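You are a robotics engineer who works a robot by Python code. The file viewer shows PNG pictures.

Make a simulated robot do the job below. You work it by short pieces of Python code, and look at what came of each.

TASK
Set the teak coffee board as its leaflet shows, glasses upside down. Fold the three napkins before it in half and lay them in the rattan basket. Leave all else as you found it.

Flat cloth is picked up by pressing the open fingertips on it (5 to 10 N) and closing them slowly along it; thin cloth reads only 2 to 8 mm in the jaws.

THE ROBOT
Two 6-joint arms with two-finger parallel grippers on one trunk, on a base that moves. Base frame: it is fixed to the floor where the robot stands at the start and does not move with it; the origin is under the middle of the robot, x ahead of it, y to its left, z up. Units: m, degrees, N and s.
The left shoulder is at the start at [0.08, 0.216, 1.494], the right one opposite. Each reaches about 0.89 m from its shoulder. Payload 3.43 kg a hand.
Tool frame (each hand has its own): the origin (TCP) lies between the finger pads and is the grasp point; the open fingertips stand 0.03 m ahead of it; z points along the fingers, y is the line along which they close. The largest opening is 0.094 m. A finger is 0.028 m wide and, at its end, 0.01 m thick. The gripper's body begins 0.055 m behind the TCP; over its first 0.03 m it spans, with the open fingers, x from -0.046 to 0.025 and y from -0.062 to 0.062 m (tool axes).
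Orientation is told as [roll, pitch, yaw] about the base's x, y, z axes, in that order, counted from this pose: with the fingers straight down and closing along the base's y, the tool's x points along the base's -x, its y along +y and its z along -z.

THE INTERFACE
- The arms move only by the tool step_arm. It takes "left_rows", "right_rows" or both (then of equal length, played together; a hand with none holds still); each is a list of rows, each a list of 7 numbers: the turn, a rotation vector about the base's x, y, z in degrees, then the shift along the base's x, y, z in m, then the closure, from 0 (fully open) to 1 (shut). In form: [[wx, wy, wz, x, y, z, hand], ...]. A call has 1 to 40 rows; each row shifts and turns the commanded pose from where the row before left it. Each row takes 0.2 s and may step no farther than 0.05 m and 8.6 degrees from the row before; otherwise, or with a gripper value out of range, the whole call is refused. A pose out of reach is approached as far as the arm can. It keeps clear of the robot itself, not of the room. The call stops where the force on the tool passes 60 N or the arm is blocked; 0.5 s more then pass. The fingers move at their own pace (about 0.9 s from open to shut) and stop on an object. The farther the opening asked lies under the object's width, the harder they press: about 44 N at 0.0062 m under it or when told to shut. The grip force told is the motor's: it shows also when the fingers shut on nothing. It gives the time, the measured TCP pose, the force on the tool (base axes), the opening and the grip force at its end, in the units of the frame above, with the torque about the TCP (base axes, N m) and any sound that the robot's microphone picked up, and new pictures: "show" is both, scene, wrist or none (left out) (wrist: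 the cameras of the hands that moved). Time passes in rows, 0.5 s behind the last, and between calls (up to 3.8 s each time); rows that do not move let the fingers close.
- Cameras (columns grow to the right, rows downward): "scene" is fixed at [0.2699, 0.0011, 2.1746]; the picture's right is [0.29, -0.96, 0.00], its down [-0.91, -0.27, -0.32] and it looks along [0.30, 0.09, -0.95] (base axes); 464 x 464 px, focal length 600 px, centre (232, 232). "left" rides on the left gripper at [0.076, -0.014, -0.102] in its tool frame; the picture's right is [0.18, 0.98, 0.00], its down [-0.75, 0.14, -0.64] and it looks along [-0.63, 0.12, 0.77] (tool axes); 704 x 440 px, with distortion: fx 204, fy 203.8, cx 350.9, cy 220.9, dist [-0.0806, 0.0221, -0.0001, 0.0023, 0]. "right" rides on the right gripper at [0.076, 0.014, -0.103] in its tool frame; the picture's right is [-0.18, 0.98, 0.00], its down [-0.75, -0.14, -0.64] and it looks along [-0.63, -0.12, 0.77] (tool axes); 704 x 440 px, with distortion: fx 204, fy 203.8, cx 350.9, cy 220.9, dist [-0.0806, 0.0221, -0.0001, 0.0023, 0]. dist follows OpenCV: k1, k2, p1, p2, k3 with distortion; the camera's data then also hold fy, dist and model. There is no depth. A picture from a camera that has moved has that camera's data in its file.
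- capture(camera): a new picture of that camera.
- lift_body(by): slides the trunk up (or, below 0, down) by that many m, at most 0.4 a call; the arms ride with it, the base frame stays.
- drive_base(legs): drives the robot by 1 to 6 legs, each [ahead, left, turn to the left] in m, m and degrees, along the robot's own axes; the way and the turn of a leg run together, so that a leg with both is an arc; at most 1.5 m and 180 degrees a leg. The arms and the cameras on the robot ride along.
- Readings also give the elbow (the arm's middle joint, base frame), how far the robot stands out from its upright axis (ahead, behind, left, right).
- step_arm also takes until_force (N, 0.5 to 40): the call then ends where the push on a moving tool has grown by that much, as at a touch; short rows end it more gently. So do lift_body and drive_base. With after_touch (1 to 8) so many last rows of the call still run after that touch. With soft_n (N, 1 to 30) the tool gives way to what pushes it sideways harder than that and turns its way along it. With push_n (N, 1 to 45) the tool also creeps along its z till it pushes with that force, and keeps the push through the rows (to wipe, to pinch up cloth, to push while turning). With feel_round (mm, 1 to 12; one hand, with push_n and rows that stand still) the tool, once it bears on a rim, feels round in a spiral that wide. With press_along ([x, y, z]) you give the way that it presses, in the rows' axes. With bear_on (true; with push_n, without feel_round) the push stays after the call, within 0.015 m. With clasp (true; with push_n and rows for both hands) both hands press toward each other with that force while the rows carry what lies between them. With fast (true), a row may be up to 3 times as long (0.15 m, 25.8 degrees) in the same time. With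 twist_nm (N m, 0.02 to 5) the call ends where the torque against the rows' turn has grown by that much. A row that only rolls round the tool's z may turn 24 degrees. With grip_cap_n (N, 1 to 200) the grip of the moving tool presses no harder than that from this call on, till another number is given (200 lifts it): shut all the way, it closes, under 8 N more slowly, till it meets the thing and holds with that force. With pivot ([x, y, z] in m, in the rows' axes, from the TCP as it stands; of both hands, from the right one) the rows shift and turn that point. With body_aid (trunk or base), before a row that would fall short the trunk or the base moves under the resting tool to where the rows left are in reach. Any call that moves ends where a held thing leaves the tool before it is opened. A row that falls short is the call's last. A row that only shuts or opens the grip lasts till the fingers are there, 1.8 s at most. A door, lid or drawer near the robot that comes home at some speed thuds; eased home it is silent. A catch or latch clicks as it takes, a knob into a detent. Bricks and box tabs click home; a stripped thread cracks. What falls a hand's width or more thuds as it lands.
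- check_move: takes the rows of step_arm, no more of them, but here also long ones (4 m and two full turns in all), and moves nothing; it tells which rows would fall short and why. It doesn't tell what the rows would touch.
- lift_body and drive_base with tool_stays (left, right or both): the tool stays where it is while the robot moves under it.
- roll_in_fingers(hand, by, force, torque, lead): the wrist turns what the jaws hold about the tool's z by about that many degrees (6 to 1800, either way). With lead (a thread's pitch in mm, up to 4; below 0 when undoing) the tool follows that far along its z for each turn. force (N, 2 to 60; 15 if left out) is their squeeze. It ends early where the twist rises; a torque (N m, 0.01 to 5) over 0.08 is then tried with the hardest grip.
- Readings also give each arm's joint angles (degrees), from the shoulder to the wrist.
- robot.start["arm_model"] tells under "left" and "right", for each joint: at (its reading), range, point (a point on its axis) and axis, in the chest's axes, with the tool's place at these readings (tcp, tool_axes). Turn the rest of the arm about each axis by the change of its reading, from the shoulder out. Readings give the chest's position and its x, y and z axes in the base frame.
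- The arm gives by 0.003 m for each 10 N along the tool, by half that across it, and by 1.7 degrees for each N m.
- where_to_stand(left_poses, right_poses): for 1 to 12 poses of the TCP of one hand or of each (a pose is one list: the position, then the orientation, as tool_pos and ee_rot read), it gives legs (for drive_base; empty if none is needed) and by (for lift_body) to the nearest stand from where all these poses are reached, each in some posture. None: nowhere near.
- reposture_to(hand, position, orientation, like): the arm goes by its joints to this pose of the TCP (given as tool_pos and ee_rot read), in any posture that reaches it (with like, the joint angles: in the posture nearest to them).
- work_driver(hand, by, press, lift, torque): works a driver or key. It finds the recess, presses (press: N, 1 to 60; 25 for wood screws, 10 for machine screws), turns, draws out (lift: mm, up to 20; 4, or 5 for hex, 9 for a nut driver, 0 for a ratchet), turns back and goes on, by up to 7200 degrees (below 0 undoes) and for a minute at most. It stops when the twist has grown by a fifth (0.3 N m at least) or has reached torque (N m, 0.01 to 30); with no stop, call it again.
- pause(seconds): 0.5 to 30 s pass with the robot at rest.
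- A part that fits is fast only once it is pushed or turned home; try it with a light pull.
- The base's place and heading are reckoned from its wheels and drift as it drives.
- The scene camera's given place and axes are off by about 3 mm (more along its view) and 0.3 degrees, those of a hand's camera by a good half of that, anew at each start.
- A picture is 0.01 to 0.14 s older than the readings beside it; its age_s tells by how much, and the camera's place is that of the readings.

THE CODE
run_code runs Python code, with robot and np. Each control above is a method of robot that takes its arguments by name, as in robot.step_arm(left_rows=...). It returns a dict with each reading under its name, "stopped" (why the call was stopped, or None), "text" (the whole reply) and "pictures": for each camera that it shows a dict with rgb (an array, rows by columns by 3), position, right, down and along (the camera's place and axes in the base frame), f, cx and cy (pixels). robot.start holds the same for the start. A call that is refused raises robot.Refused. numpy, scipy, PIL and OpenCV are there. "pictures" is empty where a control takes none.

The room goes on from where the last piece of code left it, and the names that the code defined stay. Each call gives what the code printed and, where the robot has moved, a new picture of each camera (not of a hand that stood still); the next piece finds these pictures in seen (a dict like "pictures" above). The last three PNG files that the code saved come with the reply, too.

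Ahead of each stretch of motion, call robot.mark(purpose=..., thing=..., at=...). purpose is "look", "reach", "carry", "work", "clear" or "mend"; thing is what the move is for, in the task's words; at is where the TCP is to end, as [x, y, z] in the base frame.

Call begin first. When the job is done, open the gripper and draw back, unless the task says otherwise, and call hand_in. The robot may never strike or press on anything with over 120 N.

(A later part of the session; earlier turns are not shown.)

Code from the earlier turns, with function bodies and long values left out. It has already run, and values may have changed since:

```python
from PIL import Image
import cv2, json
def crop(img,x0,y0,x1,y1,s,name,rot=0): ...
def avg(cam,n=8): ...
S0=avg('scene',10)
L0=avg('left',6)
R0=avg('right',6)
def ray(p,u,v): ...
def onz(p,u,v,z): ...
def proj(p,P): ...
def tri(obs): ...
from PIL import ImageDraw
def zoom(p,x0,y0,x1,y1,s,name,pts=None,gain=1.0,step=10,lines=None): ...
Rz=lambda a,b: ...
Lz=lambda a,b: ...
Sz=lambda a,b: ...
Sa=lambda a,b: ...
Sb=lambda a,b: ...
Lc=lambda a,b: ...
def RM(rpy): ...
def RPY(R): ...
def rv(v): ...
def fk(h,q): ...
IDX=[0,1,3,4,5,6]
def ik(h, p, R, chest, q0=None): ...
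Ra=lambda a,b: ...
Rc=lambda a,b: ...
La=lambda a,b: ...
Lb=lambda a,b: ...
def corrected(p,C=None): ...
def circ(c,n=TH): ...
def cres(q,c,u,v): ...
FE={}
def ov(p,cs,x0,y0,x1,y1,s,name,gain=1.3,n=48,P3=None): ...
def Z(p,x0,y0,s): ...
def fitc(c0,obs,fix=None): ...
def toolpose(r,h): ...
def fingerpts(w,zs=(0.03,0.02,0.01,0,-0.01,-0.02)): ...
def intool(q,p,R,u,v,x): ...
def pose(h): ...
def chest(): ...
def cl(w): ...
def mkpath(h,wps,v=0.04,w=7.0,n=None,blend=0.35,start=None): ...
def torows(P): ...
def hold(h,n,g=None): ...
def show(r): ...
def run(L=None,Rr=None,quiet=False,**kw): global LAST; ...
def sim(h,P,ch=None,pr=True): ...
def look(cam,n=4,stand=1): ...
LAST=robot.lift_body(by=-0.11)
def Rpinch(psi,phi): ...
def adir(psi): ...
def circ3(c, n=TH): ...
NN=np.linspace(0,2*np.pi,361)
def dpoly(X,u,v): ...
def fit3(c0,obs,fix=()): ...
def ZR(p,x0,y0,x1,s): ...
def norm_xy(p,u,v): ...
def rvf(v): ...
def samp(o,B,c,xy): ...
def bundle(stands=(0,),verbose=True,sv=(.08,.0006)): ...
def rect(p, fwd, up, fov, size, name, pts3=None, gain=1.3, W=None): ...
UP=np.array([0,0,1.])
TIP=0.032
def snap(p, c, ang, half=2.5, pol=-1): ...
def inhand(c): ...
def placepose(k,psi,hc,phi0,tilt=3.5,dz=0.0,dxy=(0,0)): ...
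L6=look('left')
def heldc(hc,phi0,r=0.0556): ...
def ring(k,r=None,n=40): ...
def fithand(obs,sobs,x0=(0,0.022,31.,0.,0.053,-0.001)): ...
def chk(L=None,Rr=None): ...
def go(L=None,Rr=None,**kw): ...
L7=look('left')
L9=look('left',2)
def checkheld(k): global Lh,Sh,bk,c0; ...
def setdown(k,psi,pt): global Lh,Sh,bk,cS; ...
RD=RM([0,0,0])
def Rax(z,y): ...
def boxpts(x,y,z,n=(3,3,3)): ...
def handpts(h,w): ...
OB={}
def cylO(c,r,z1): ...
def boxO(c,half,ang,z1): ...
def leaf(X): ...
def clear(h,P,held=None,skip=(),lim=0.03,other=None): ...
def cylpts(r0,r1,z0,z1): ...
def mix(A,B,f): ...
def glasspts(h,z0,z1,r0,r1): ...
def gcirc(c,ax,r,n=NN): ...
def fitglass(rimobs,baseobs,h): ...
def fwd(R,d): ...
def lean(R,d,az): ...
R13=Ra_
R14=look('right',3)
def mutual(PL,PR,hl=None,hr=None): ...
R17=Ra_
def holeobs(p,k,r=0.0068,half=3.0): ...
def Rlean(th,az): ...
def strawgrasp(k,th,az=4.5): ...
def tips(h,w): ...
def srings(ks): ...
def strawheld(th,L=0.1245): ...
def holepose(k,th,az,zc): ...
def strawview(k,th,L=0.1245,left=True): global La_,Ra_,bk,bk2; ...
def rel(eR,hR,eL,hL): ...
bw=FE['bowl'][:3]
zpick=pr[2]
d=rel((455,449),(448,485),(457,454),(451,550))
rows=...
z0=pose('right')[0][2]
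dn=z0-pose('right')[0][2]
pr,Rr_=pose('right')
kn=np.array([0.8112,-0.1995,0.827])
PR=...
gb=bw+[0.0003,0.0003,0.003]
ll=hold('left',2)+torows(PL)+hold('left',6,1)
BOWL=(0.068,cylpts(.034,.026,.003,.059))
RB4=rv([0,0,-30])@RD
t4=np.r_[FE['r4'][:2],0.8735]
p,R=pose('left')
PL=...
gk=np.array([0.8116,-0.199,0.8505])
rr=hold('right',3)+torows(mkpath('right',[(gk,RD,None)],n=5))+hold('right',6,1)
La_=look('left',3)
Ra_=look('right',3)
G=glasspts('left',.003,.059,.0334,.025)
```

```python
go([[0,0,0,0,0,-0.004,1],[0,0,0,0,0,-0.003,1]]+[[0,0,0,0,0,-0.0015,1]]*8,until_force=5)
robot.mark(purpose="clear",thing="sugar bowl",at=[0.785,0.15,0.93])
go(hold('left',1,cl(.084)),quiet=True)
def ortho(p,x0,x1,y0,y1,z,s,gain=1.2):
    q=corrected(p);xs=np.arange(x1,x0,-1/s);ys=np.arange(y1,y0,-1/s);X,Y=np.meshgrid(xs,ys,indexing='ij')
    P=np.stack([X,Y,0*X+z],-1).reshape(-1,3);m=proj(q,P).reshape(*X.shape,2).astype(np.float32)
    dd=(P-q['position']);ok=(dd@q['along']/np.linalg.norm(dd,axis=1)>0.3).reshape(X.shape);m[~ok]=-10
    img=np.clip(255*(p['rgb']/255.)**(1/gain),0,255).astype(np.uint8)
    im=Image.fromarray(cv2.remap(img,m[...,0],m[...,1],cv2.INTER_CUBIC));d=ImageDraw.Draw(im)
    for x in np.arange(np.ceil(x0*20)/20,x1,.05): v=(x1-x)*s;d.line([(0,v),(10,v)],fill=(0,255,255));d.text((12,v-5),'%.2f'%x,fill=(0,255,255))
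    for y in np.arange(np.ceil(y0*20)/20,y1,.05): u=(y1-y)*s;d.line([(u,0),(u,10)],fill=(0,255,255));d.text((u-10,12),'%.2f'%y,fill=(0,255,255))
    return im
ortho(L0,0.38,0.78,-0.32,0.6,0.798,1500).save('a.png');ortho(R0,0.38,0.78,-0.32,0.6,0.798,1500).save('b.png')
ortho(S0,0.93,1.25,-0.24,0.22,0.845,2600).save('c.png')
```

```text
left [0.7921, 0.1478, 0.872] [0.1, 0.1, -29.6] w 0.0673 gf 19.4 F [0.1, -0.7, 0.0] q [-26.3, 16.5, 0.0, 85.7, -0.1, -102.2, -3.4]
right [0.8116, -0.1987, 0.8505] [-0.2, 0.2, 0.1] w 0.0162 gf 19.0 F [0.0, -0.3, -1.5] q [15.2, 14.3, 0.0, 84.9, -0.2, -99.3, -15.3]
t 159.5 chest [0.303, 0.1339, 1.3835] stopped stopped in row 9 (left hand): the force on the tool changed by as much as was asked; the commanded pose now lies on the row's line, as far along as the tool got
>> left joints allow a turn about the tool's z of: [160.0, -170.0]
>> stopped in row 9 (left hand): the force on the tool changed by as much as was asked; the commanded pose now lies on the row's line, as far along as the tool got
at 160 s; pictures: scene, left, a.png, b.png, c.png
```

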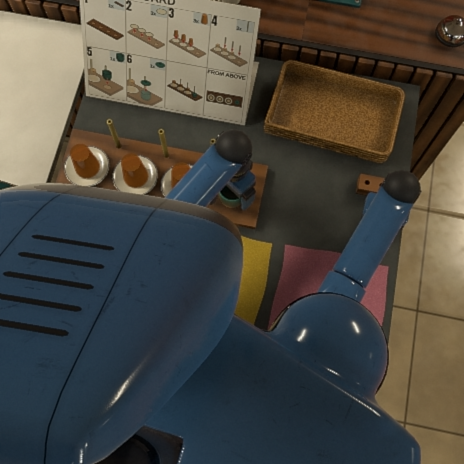

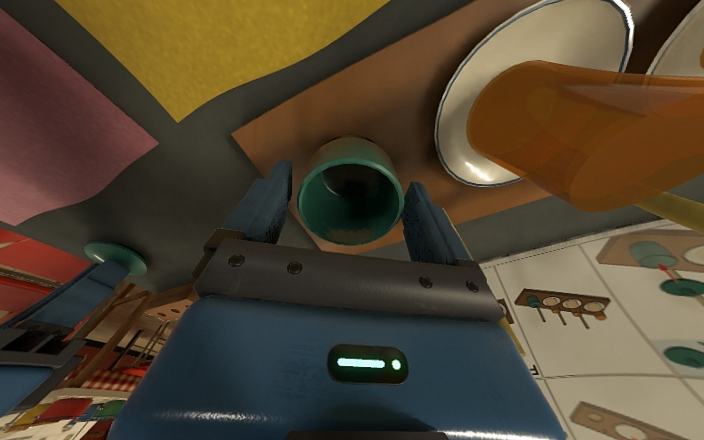

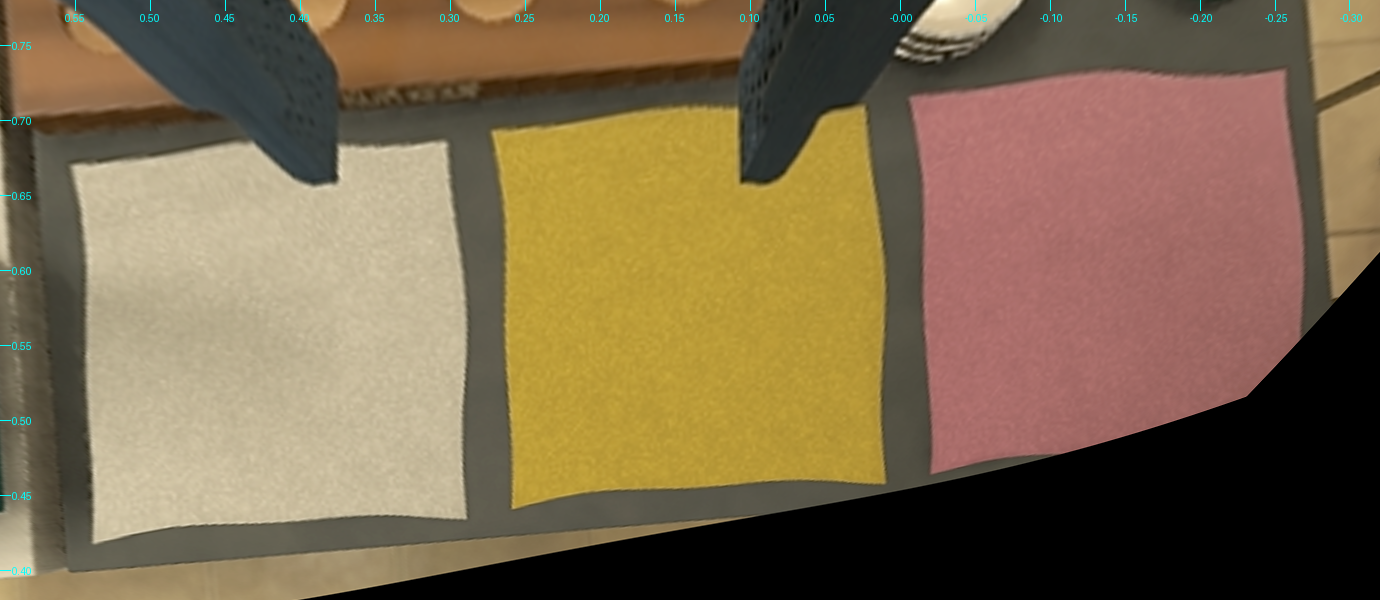

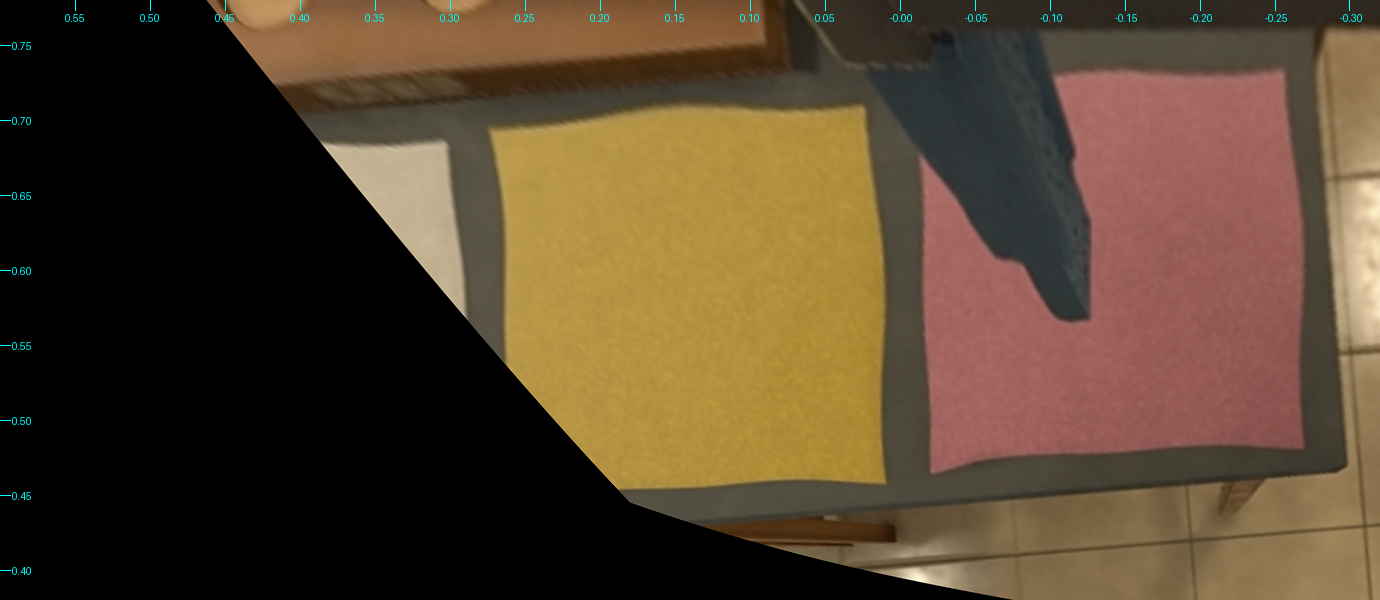

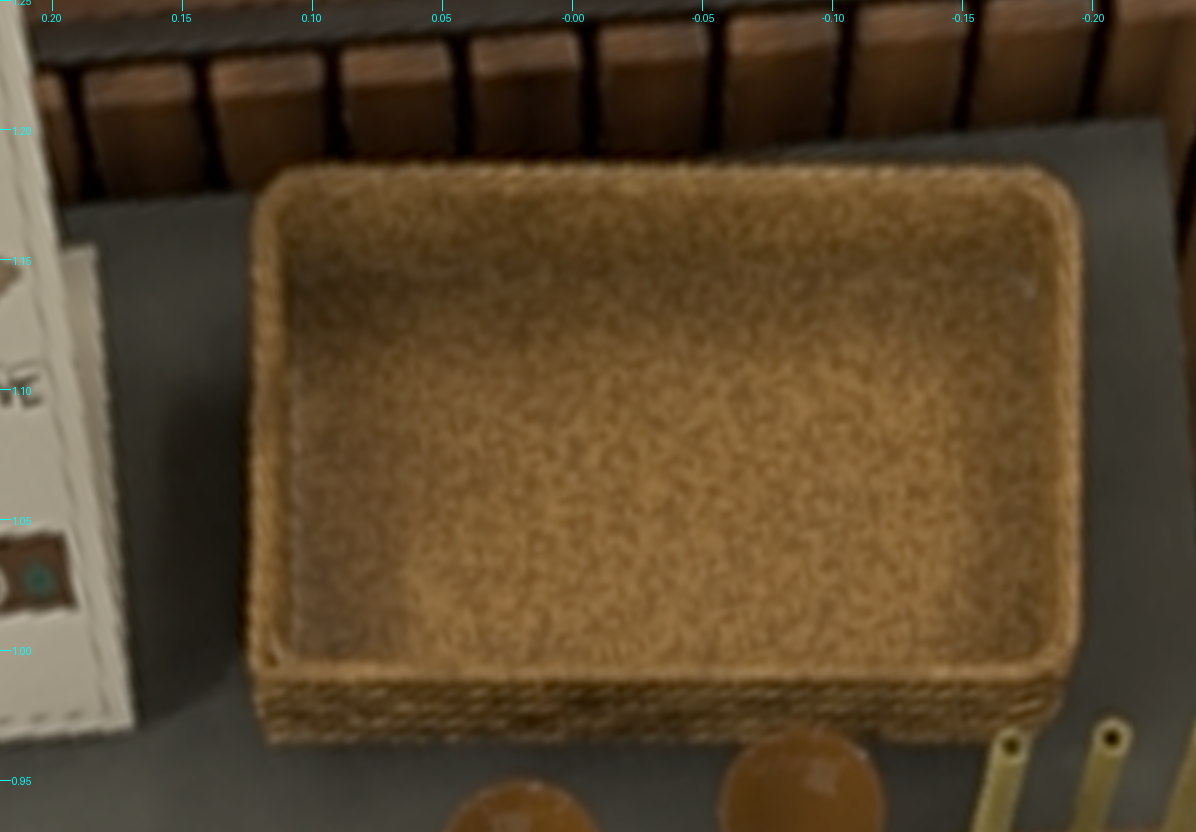

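```python
OB['bowl']=cylO(FE['r4'].copy(),.035,.87);del OB['lid']
OB['basket']=lambda X:np.where((np.abs(X[:,0]-1.088)<.091)&(np.abs(X[:,1]+.036)<.152),np.minimum(np.hypot(np.minimum(.091-np.abs(X[:,0]-1.088),.152-np.abs(X[:,1]+.036)),np.maximum(X[:,2]-.845,0)),X[:,2]-.802),boxO([1.088,-.036],[.099,.16],0,.845)(X))
NAP={'white':(np.array([0.5485,0.520]),np.array([0.5615,0.310])),'yellow':(np.array([0.5715,0.241]),np.array([0.5855,0.032])),'pink':(np.array([0.595,-0.037]),np.array([0.6085,-0.247]))}
def Rn(h,th=0,yaw=3.7): return rv([0,0,yaw])@fwd(rv([0,0,-90 if h=='left' else 90])@RD,th)
ch=chest()
for k,(a,b) in NAP.items():
    for h,xy in(('left',a),('right',b)):
        for z,th in((0.831,0),(0.97,20)):
            q,e,el=ik(h,np.r_[xy,z],Rn(h,th),ch,[0,0,0,100,0,-95,-90]);print(k,h,z,np.round(q[IDX]),round(e,1),el.round(2))
for h,y in(('left',0.069),('right',-0.141)):
    for x,z,th,cz in((1.15,1.02,62,1.3836),(1.15,0.91,62,1.27),(1.10,0.865,45,1.27),(1.05,0.82,28,1.27)):
        R=Rn(h,th,0);c=ch.copy();c[2]=cz
        q,e,el=ik(h,np.array([x,y,z])-R[:,2]*TIP,R,c,[0,30,0,60,0,-50,-90]);print(h,x,z,np.round(q[IDX]),round(e,1),el.round(2))
for k,(a,b) in NAP.items():
    print(k,robot.where_to_stand(left_poses=[[*a,z,*RPY(Rn('left',th))] for z,th in((.829,0),(.97,20))],right_poses=[[*b,z,*RPY(Rn('right',th))] for z,th in((.829,0),(.97,20))])['text'])
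```

```text
white left 0.831 [  46.  -19.  117.   -0.  -98. -132.] 0.0 [0.33 0.29 1.03]
white left 0.97 [  60.  -22.  142.   17. -108. -139.] 0.0 [0.33 0.26 1.03]
white right 0.831 [-65.  12.  85.   0. -97. -28.] 0.0 [0.43 0.02 1.04]
white right 0.97 [ -74.   12.  108.  -20. -112.  -28.] 0.0 [0.41 0.02 1.04]
yellow left 0.831 [-30. -22. 119.   0. -97. -56.] 0.0 [0.29 0.4  1.03]
yellow left 0.97 [ -43.  -27.  146.  -15. -104.  -48.] 0.0 [0.29 0.44 1.04]
yellow right 0.831 [-29. -20. 117.   0. -98. -64.] 0.0 [ 0.31 -0.12  1.03]
yellow right 0.97 [ -39.  -26.  145.  -12. -102.  -59.] 0.0 [ 0.29 -0.16  1.04]
pink left 0.831 [-61.  14.  82.   0. -96. -25.] 0.0 [0.44 0.24 1.04]
pink left 0.97 [ -70.   14.  106.  -21. -112.  -25.] 0.0 [0.42 0.24 1.04]
pink right 0.831 [  36.  -12.  111.   -0.  -99. -130.] 0.0 [ 0.35 -0.06  1.02]
pink right 0.97 [  47.  -15.  137.   16. -109. -134.] 0.0 [ 0.34 -0.04  1.02]
left 1.15 1.02 [-27.  53.  32. -45. -34. -37.] 0.0 [0.66 0.21 1.2 ]
left 1.15 0.91 [-27.  53.  33. -44. -35. -39.] 0.0 [0.66 0.21 1.08]
left 1.1 0.865 [-27.  49.  42. -24. -52. -55.] 0.0 [0.65 0.21 1.06]
left 1.05 0.82 [-27.  52.  37. -14. -64. -60.] 0.0 [0.66 0.21 1.07]
right 1.15 1.02 [   6.   36.   64.    9.  -39. -100.] 0.0 [ 0.62 -0.11  1.11]
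right 1.15 0.91 [  6.  36.  65.   8. -39. -99.] 0.0 [ 0.62 -0.11  1.  ]
right 1.1 0.865 [  6.  35.  69.   5. -59. -97.] 0.0 [ 0.62 -0.11  0.99]
right 1.05 0.82 [  6.  36.  67.   3. -75. -96.] 0.0 [ 0.62 -0.11  1.  ]
white legs: [[-0.075, 0.075, 0.0], [0.0, 0.0, 30.0]]
by: 0.0
yellow legs: []
by: 0.0
pink legs: [[-0.075, -0.075, 0.0]]
by: 0.0
at 160 s; pictures: scene
```

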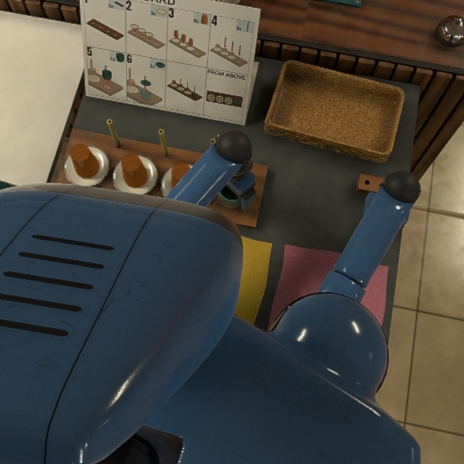

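```python
def okp(h,p,R):
    r=robot.where_to_stand(**{h+'_poses':[[*map(float,p),*map(float,RPY(R))]]});return 'ok' if r['legs']==[] and abs(r['by'])<1e-6 else r['text'].replace('\n',' ')
for k in('white','pink'):
    for h,xy in zip(('left','right'),NAP[k]):
        for dx,z,th in((0,.829,0),(0,.87,0),(0,.91,0),(0,0.95,8),(0.04,0.95,8),(0.06,.97,12)):
            print(k,h,dx,z,th,okp(h,np.r_[xy+[dx,0],z],Rn(h,th)))
```

```text
white left 0 0.829 0 legs: [[0.0, -0.075, 0.0]] by: 0.0
white left 0 0.87 0 legs: [[-0.075, 0.0, 0.0]] by: 0.0
white left 0 0.91 0 legs: [[-0.075, 0.0, 0.0]] by: 0.0
white left 0 0.95 8 legs: [[-0.075, 0.0, 0.0]] by: 0.0
white left 0.04 0.95 8 ok
white left 0.06 0.97 12 ok
white right 0 0.829 0 legs: [[-0.075, 0.075, 0.0], [0.0, 0.0, 30.0]] by: 0.0
white right 0 0.87 0 legs: [[-0.075, 0.075, 0.0], [0.0, 0.0, 15.0]] by: 0.1
white right 0 0.91 0 legs: [[-0.075, 0.075, 0.0], [0.0, 0.0, 30.0]] by: 0.0
white right 0 0.95 8 legs: [[-0.15, 0.15, 0.0], [0.0, 0.0, 15.0]] by: 0.0
white right 0.04 0.95 8 legs: [[-0.15, 0.15, 0.0], [0.0, 0.0, 15.0]] by: 0.0
white right 0.06 0.97 12 legs: [[-0.225, 0.075, 0.0]] by: -0.1
pink left 0 0.829 0 legs: [[0.0, -0.075, 0.0]] by: 0.0
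pink left 0 0.87 0 legs: [[0.0, -0.075, 0.0]] by: 0.0
pink left 0 0.91 0 legs: [[0.0, -0.075, 0.0]] by: 0.0
pink left 0 0.95 8 legs: [[-0.075, 0.0, 0.0]] by: 0.0
pink left 0.04 0.95 8 legs: [[0.0, -0.075, 0.0]] by: 0.0
pink left 0.06 0.97 12 legs: [[0.0, -0.075, 0.0]] by: 0.0
pink right 0 0.829 0 ok
pink right 0 0.87 0 ok
pink right 0 0.91 0 ok
pink right 0 0.95 8 ok
pink right 0.04 0.95 8 ok
pink right 0.06 0.97 12 ok
at 160 s; pictures: scene
```

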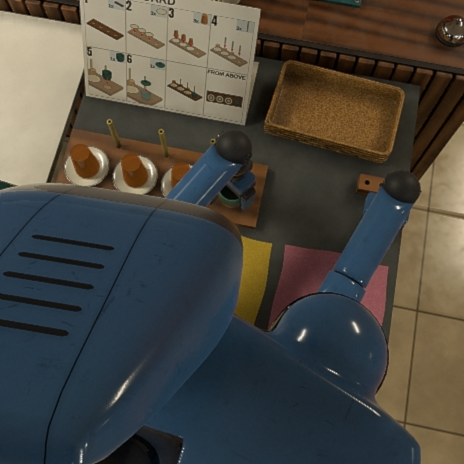

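```python
p,R=pose('left');pr,Rr_=pose('right')
WP=0.05
hl=np.r_[NAP['yellow'][0],0.865]
PL=mkpath('left',[(p+[0,0,0.055],R,None),([0.69,0.16,0.925],mix(R,Rn('left'),.45),cl(.07)),(hl,Rn('left'),cl(WP))],v=0.035,w=7,blend=.25)
tl=np.array([0.7921,0.1485,0.935])
PR=mkpath('right',[(pr+[0,0,0.04],RD,None),([0.80,0.0,0.945],RD,None),(tl+[0,-0.02,0.012],RD,None),(tl,RD,None)],v=0.035,blend=.25)
PR=[PR[0]]*3+PR
LID=(0.016,cylpts(.036,.028,.042,.054))
sim('left',PL);clear('left',PL);sim('right',PR);clear('right',PR,LID);mutual(PL,PR,None,LID)
robot.mark(purpose="carry",thing="lid",at=list(map(float,tl-[0,0,.02])))
go(torows(PL),torows(PR))
Ra_=look('right',4);La_=look('left',3);S20=look('scene',6)
p,R=pose('right')
G=np.vstack([gcirc(p+R@[0,-.001,.043],R[:,2],.0355,NN[::15]),circ(np.r_[FE['r4'][:2],.869,.0334],NN[::15]),ring('r4',n=24)])
bk=rect(Ra_,np.r_[FE['r4'][:2],0.86],UP,55,(1000,900),'a.png',G)
ortho(La_,0.40,0.76,-0.05,0.33,0.798,2500).save('b.png')
```

```text
left 12 rows; err 2.2 elbow z 1.02 max dq 7 end q [ -30.  -22.  125.    0. -103.  -56.] min [ -31.  -22.   85.   -0. -115.  -56.] max [ -26.   17.  125.    0. -102.   -3.]
left {'board': (0.023, 0), 'sr3': (0.019, 0), 't3': (0.022, 1), 'bowl': (0.009, 0)}
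right 16 rows; err 5.2 elbow z 1.038 max dq 5 end q [ -29.   20.   91.    0. -112.   29.] min [ -29.   13.   85.   -0. -115.  -15.] max [ 15.  20. 102.   0. -99.  29.]
right {'table': (0.0, 2), 'bowl': (0.011, 16)}
mutual [0.226 0.226 0.226 0.229 0.235 0.237 0.217 0.202 0.198 0.193 0.181 0.167 0.147 0.119 0.096 0.083 0.078]
Traceback (most recent call last):
  File "code73", line 12, in <module>
    go(torows(PL),torows(PR))
    ~~^^^^^^^^^^^^^^^^^^^^^^^
  File "code29", line 13, in go
    def go(L=None,Rr=None,**kw): chk(L,Rr);return run(L,Rr,**kw)
                                 ~~~^^^^^^
  File "code29", line 12, in chk
    if t.strip()!='every row is in reach': raise RuntimeError(t)
                                           ^^^^^^^^^^^^^^^^^^^^^
RuntimeError: right hand would fall short: row 11 (row 11: joint 5 at its end (1 is at the shoulder); short by 0.023 m and 0.0 degrees; no clear posture reaches the last pose from here; it does with the base 0.0 m ahead and 0.1 to the left; with body_aid the robot looks for a place from which the rows are in reach)
at 160 s; pictures: scene
```

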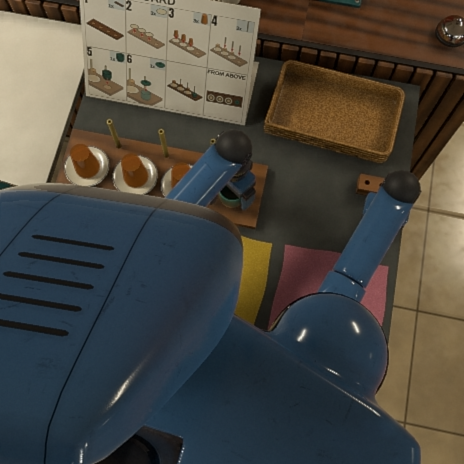

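```python
PL=mkpath('left',[(p+[0,0,0.052],R,None),([0.70,0.16,0.915],fwd(mix(R,Rn('left'),.45),3),cl(.07)),(hl,Rn('left'),cl(WP))],v=0.035,w=7,blend=.25)
PR=mkpath('right',[(pr+[0,0,0.04],RD,None),([0.825,0.02,0.935],fwd(RD,2),None),(tl+[0.003,-0.025,0.008],RD,None),(tl,RD,None)],v=0.035,blend=.25)
PR=[PR[0]]*3+PR
sim('left',PL);clear('left',PL);sim('right',PR);clear('right',PR,LID);mutual(PL,PR,None,LID)
robot.mark(purpose="carry",thing="lid",at=list(map(float,tl-[0,0,.02])))
go(torows(PL),torows(PR))
Ra_=look('right',4);La_=look('left',3);S20=look('scene',6)
p,R=pose('right')
G=np.vstack([gcirc(p+R@[0,-.001,.043],R[:,2],.0355,NN[::15]),circ(np.r_[FE['r4'][:2],.869,.0334],NN[::15]),ring('r4',n=24)])
bk=rect(Ra_,np.r_[FE['r4'][:2],0.86],UP,55,(1000,900),'a.png',G)
ortho(La_,0.40,0.76,-0.05,0.33,0.798,2500).save('b.png')
```

```text
left 12 rows; err 0.0 elbow z 1.019 max dq 7 end q [ -30.  -22.  125.    0. -103.  -56.] min [ -32.  -22.   85.   -2. -112.  -56.] max [ -26.   17.  125.    0. -102.   -3.]
left {'board': (0.023, 0), 'sr3': (0.019, 0), 't3': (0.022, 1), 'bowl': (0.009, 0)}
right 16 rows; err 0.0 elbow z 1.04 max dq 5 end q [ -29.   20.   91.    0. -112.   29.] min [ -29.   14.   85.   -0. -113.  -15.] max [ 15.  20.  97.   0. -99.  29.]
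right {'table': (0.0, 2), 'bowl': (0.011, 16)}
mutual [0.226 0.226 0.227 0.229 0.235 0.237 0.218 0.204 0.203 0.197 0.184 0.172 0.154 0.125 0.099 0.084 0.078]
left [0.5711, 0.2409, 0.8651] [-0.2, -0.3, -86.4] w 0.0502 gf 0.0 F [0.8, -1.0, 0.0] q [-29.7, -21.7, 0.0, 125.0, 0.3, -103.3, -56.7]
right [0.7917, 0.1483, 0.9351] [0.2, -0.2, 0.0] w 0.0162 gf 18.4 F [-0.7, 0.3, -1.6] q [-29.3, 20.2, 0.0, 91.7, 0.0, -111.6, 29.4]
t 164.0 chest [0.3025, 0.1341, 1.3836] stopped None
>> left joints allow a turn about the tool's z of: [110.0, -220.0]
>> right joints allow a turn about the tool's z of: [140.0, -200.0]
at 164 s; pictures: scene, right, left, a.png, b.png
```

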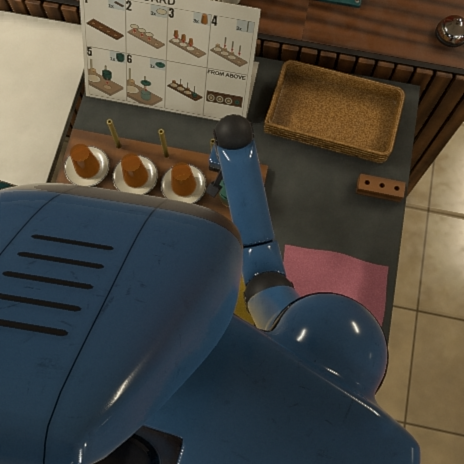

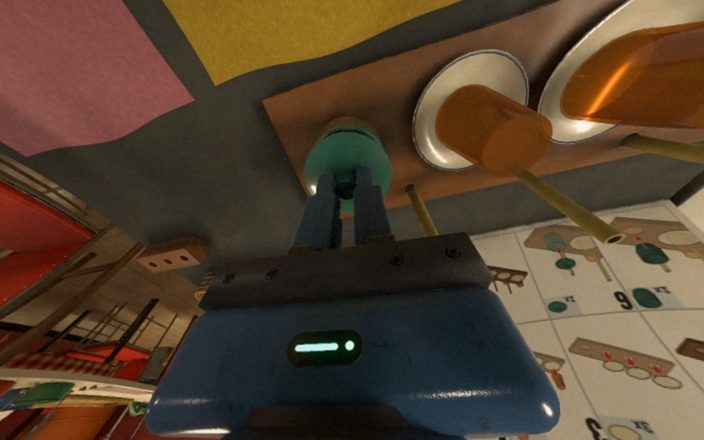

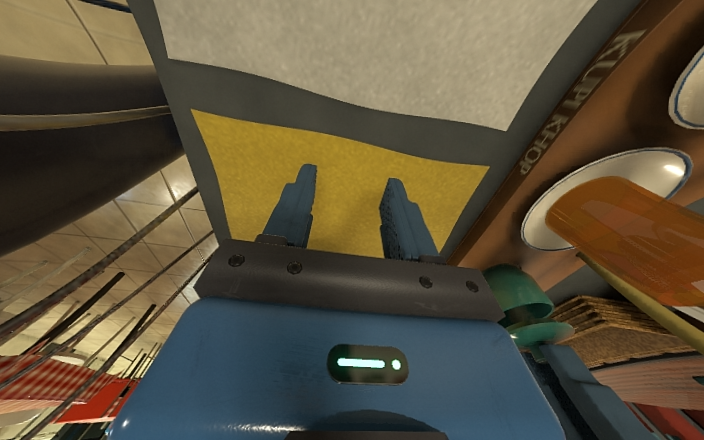

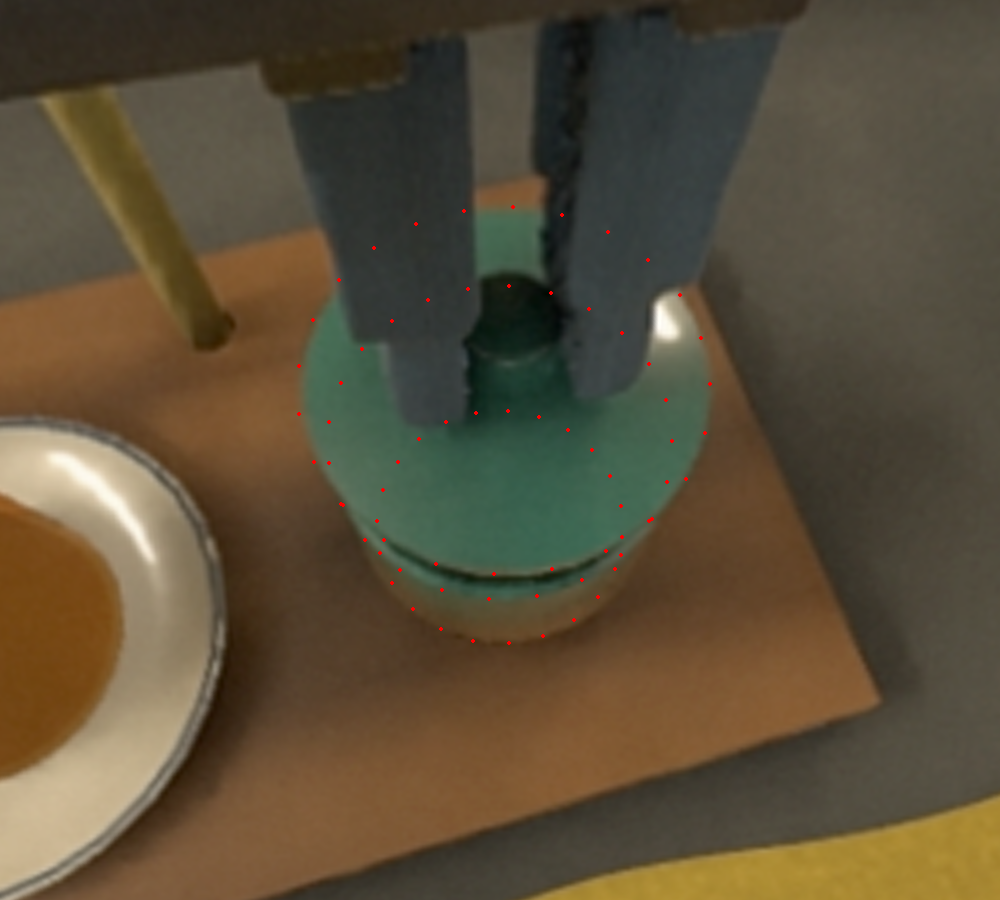

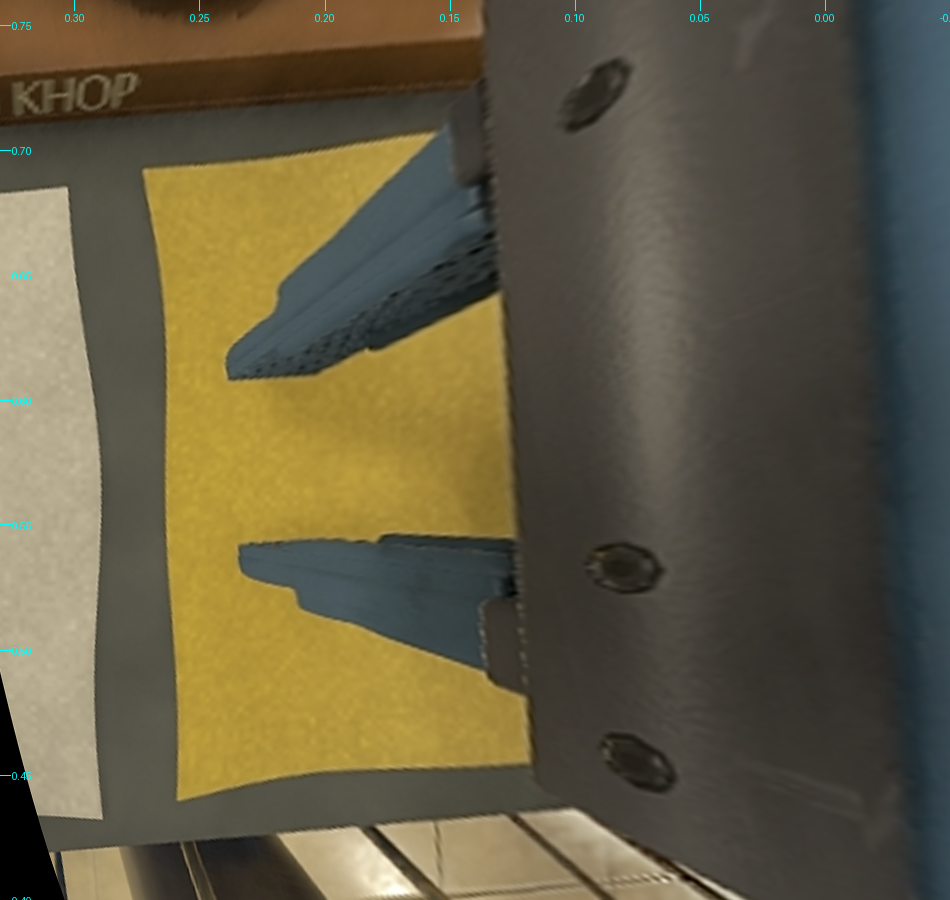

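```python
L20=La_
go(None,[[0,0,0,0.0004,0.0004,-0.005,1],[0,0,0,0,0,-0.004,1],[0,0,0,0,0,-0.003,1]]+[[0,0,0,0,0,-0.0015,1]]*10,until_force=5)
La_=look('left',4)
bk=rect(La_,np.r_[FE['r4'][:2],0.86],UP,30,(1000,800),'a.png')
```

```text
left [0.571, 0.241, 0.8651] [-0.2, -0.3, -86.4] w 0.0502 gf 0.1 F [0.9, -0.6, 0.4] q [-29.7, -21.7, 0.0, 125.0, 0.3, -103.3, -56.7]
right [0.7919, 0.1488, 0.9139] [0.1, -0.3, 0.0] w 0.0162 gf 18.8 F [0.6, 1.1, -0.7] q [-29.3, 19.5, 0.0, 88.9, 0.0, -108.1, 29.4]
t 167.0 chest [0.3024, 0.1342, 1.3835] stopped stopped in row 13 (right hand): the force on the tool changed by as much as was asked; the commanded pose now lies on the row's line, as far along as the tool got
>> right joints allow a turn about the tool's z of: [140.0, -200.0]
>> stopped in row 13 (right hand): the force on the tool changed by as much as was asked; the commanded pose now lies on the row's line, as far along as the tool got
at 167 s; pictures: scene, right, a.png
```

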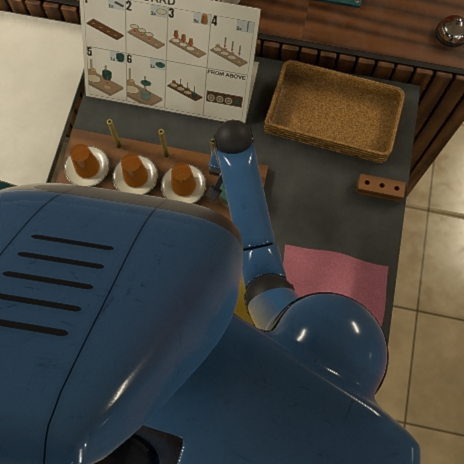

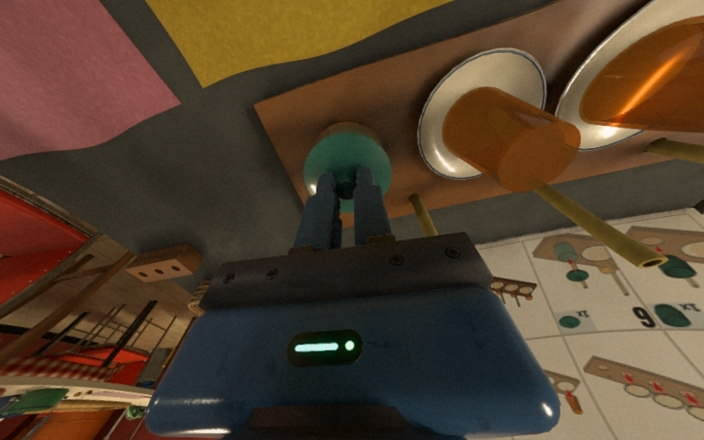

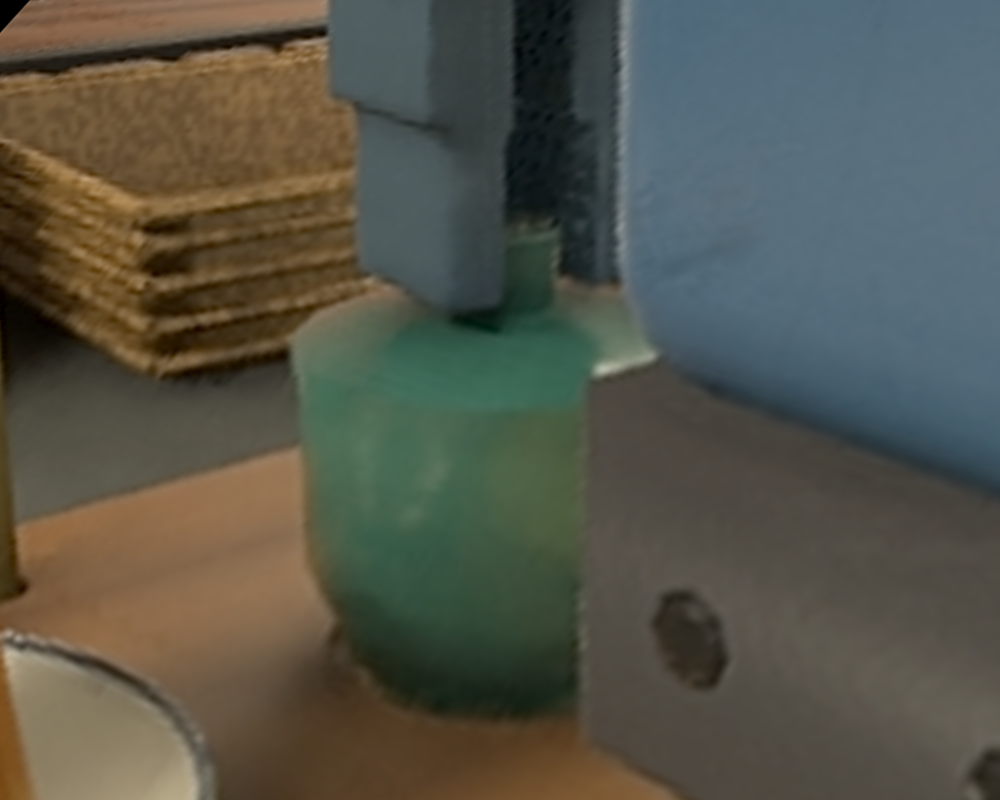

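```python
OB['bowl']=cylO(FE['r4'].copy(),.036,.892)
robot.mark(purpose="clear",thing="lid",at=[0.785,0.14,0.945])
go(None,hold('right',1,cl(.04)),quiet=True)
pr,Rr_=pose('right');p,R=pose('left')
ZT=0.8345
a_l,a_r=NAP['yellow']
PR=mkpath('right',[(pr+[0,0,0.03],fwd(RD,2),None),([0.70,0.06,0.925],fwd(mix(RD,Rn('right'),.4),5),cl(WP)),(np.r_[a_r,0.862],Rn('right'),None),(np.r_[a_r,ZT],Rn('right'),None)],v=0.033,w=7.5,blend=.25)
PL=mkpath('left',[(np.r_[a_l,ZT],Rn('left'),None)],n=5)
PL=[PL[0]]*(len(PR)-len(PL))+PL
sim('right',PR);clear('right',PR);mutual(PL,PR)
robot.mark(purpose="reach",thing="yellow napkin",at=[*map(float,a_r),0.831])
go(torows(PL),torows(PR),grip_cap_n=200)
Ra_=look('right',3)
ortho(Ra_,0.40,0.76,-0.05,0.33,0.798,2500).save('b.png')
```

```text
right 16 rows; err 0.0 elbow z 1.02 max dq 9 end q [-29. -20. 118.   0. -98. -65.] min [ -29.  -20.   89.   -2. -113.  -65.] max [-25.  20. 122.   0. -98.  29.]
right {'table': (0.005, 16), 'bowl': (0.0, 0)}
mutual [0.072 0.073 0.07  0.069 0.086 0.1   0.106 0.105 0.094 0.088 0.088 0.094 0.1   0.108 0.115 0.116 0.115]
left [0.571, 0.241, 0.8344] [-0.2, -0.2, -86.4] w 0.0502 gf 0.2 F [-0.3, -1.4, -0.3] q [-29.7, -22.0, 0.0, 119.7, 0.3, -97.7, -56.7]
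right [0.5852, 0.0322, 0.8342] [-0.2, 0.3, 93.7] w 0.0482 gf 0.0 F [1.8, -0.7, -2.7] q [-29.5, -19.7, 0.0, 118.0, -0.3, -98.3, -64.2]
t 171.5 chest [0.3025, 0.1341, 1.3836] stopped None
>> left joints allow a turn about the tool's z of: [110.0, -220.0]
>> right joints allow a turn about the tool's z of: [230.0, -100.0]
at 171 s; pictures: scene, right, left, b.png
```

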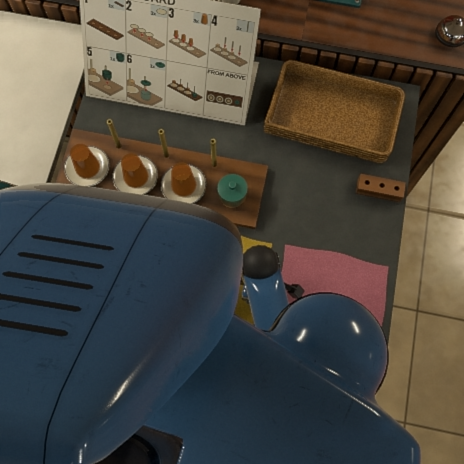

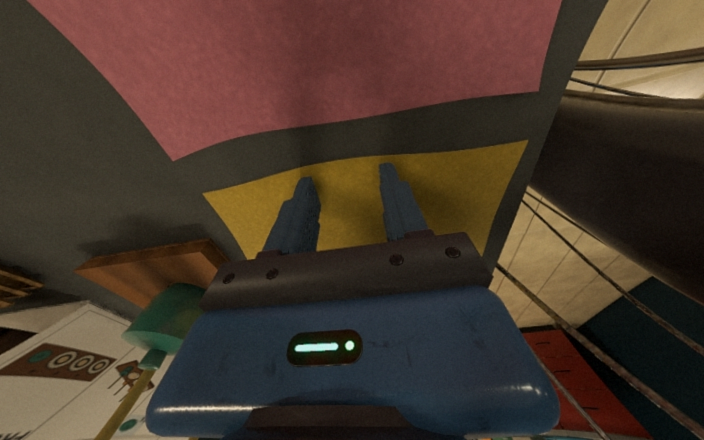

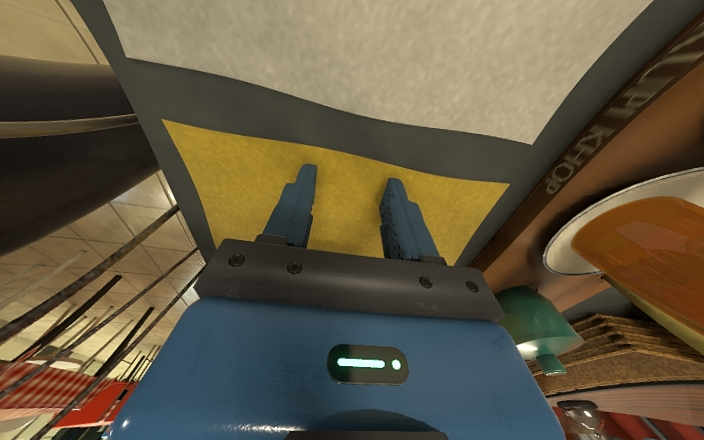

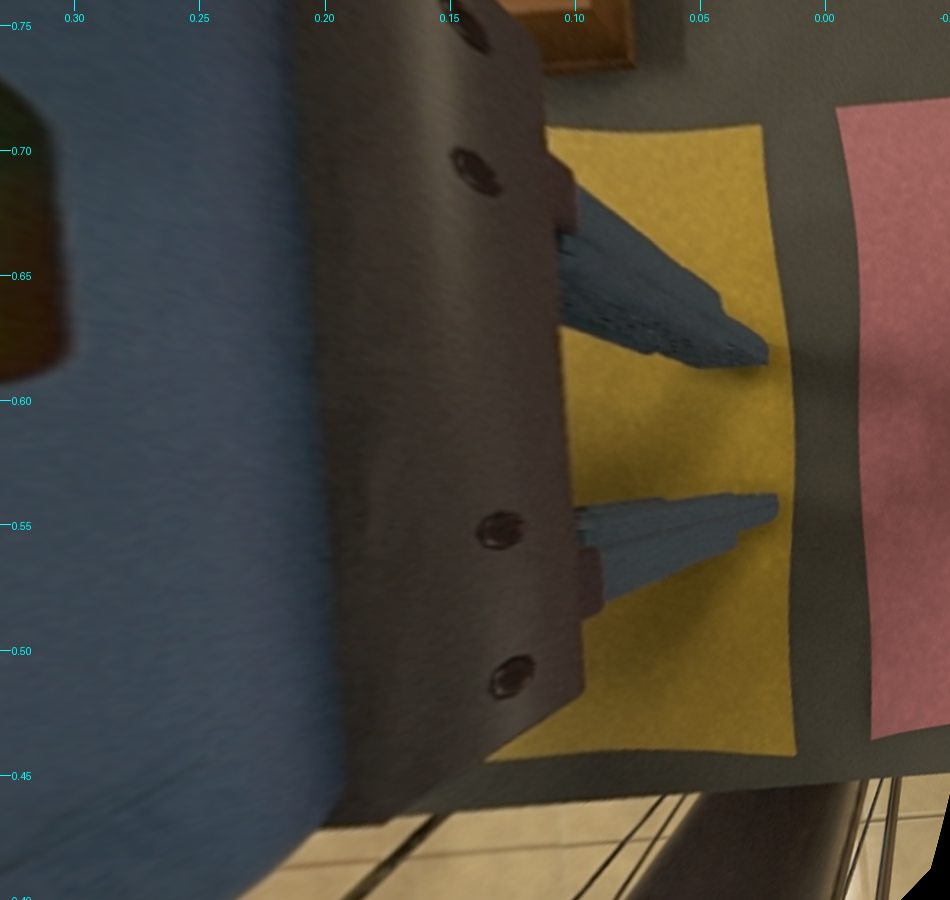

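```python
def pinchrows(dx=0.):
    g0=cl(WP);return [[0,0,0,dx,0,-0.002,g0]]+[[0,0,0,0,0,0,g0]]*4+[[0,0,0,0,0,0,float(g)] for g in np.linspace(g0,1,11)[1:]]+[[0,0,0,0,0,0,1]]*3
robot.mark(purpose="work",thing="yellow napkin (pinch the fold line)",at=[*map(float,a_r),0.831])
run(pinchrows(),pinchrows(-0.0015),push_n=8)
```

```text
left [0.5708, 0.2403, 0.8311] [0.2, 0.3, -86.5] w 0.0023 gf 8.0 F [0.4, 0.2, 8.0] q [-30.4, -21.8, 0.0, 118.9, -0.4, -97.1, -56.2]
right [0.5823, 0.0325, 0.8315] [0.2, 0.3, 93.8] w 0.004 gf 7.6 F [-4.6, 0.6, 6.2] q [-29.6, -19.7, 0.0, 117.5, -0.1, -98.1, -64.2]
t 182.8 chest [0.3004, 0.1344, 1.3836] stopped None
>> left joints allow a turn about the tool's z of: [110.0, -220.0]
>> right joints allow a turn about the tool's z of: [230.0, -100.0]
at 183 s; pictures: scene, right, left
```

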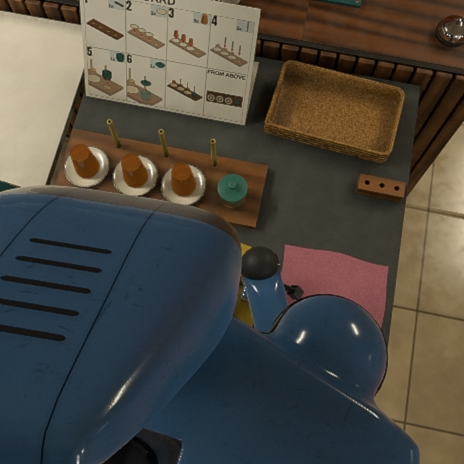

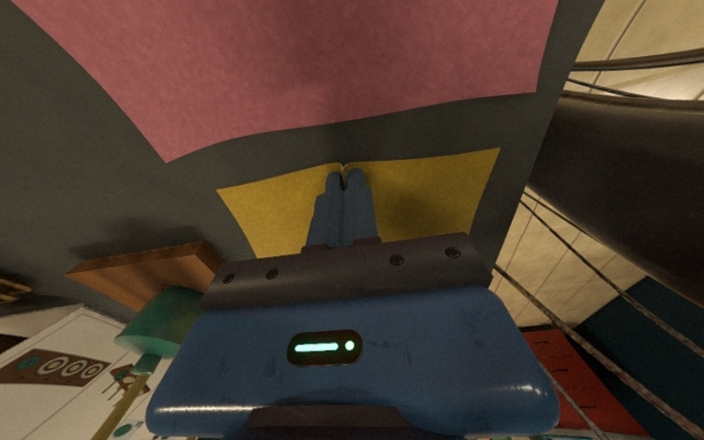

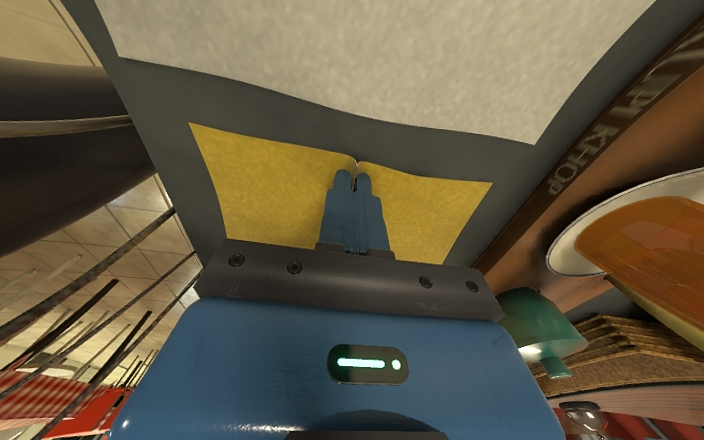

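```python
def twohand(wps,v=0.03,w=6,blend=.3,half=None):
    """wps: (middle of the two fingertip points, yaw, lean, closure or None). Both hands ride on one rigid line."""
    out={}
    for h,s in(('left',1),('right',-1)):
        W=[]
        for c,yaw,th,g in wps:
            R=Rn(h,th,yaw);t=np.array(c,float)+s*half*(rv([0,0,yaw])@[0,1,0]);W.append((t-R[:,2]*TIP,R,g))
        out[h]=W
    n=max(len(mkpath(h,out[h],v=v,w=w,blend=blend))-1 for h in out)
    return [mkpath(h,out[h],v=v,w=w,n=n,blend=blend) for h in('left','right')]
def tipline():
    T=[pose(h)[0]+pose(h)[1][:,2]*TIP for h in('left','right')];d=T[0]-T[1];return (T[0]+T[1])/2,np.linalg.norm(d)/2,np.degrees(np.arctan2(-d[0],d[1]))
c,HALF,yw=tipline();print(c,HALF,yw)
PL,PR=twohand([(c+[0.004,0,0.06],3.5,0,1),(c+[0.03,-0.02,0.135],3,14,1)],v=0.02,half=HALF)
sim('left',PL);sim('right',PR)
robot.mark(purpose="work",thing="yellow napkin (fold)",at=list(map(float,PR[-1][0])))
go(torows(PL),torows(PR))
La_=look('left',2);Ra_=look('right',2);c,_,_=tipline()
bk=rect(La_,c+[0,0.07,-0.05],[0,-1,0.0],80,(1000,900),'a.png');bk2=rect(Ra_,c+[0,-0.07,-0.05],[0,1,0.0],80,(1000,900),'b.png')
```

```text
[0.5766 0.1364 0.7993] 0.10422771964339021 3.1069870305377125
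left 9 rows; err 0.0 elbow z 1.028 max dq 4 end q [ -39.  -18.  140.  -10. -111.  -53.] min [ -39.  -22.  119.  -10. -111.  -57.] max [-30. -18. 140.  -0. -97. -53.]
right 9 rows; err 0.0 elbow z 1.028 max dq 4 end q [ -27.  -21.  142.   -6. -108.  -68.] min [ -29.  -21.  117.   -6. -109.  -68.] max [-27. -18. 142.  -0. -98. -64.]
left [0.5935, 0.2208, 0.9623] [14.0, -0.3, -86.9] w 0.0023 gf 8.0 F [-0.1, -0.1, 0.4] q [-39.0, -19.0, 0.0, 140.1, -9.7, -110.1, -52.1]
right [0.606, 0.0122, 0.962] [-14.4, 0.0, 93.0] w 0.002 gf 44.2 F [-1.7, 0.5, -2.6] q [-27.7, -21.4, 0.0, 141.6, -6.2, -107.1, -67.8]
t 185.2 chest [0.3024, 0.1341, 1.3836] stopped None
>> left joints allow a turn about the tool's z of: [120.0, -220.0]
>> right joints allow a turn about the tool's z of: [240.0, -100.0]
at 186 s; pictures: scene, right, left, a.png, b.png
```

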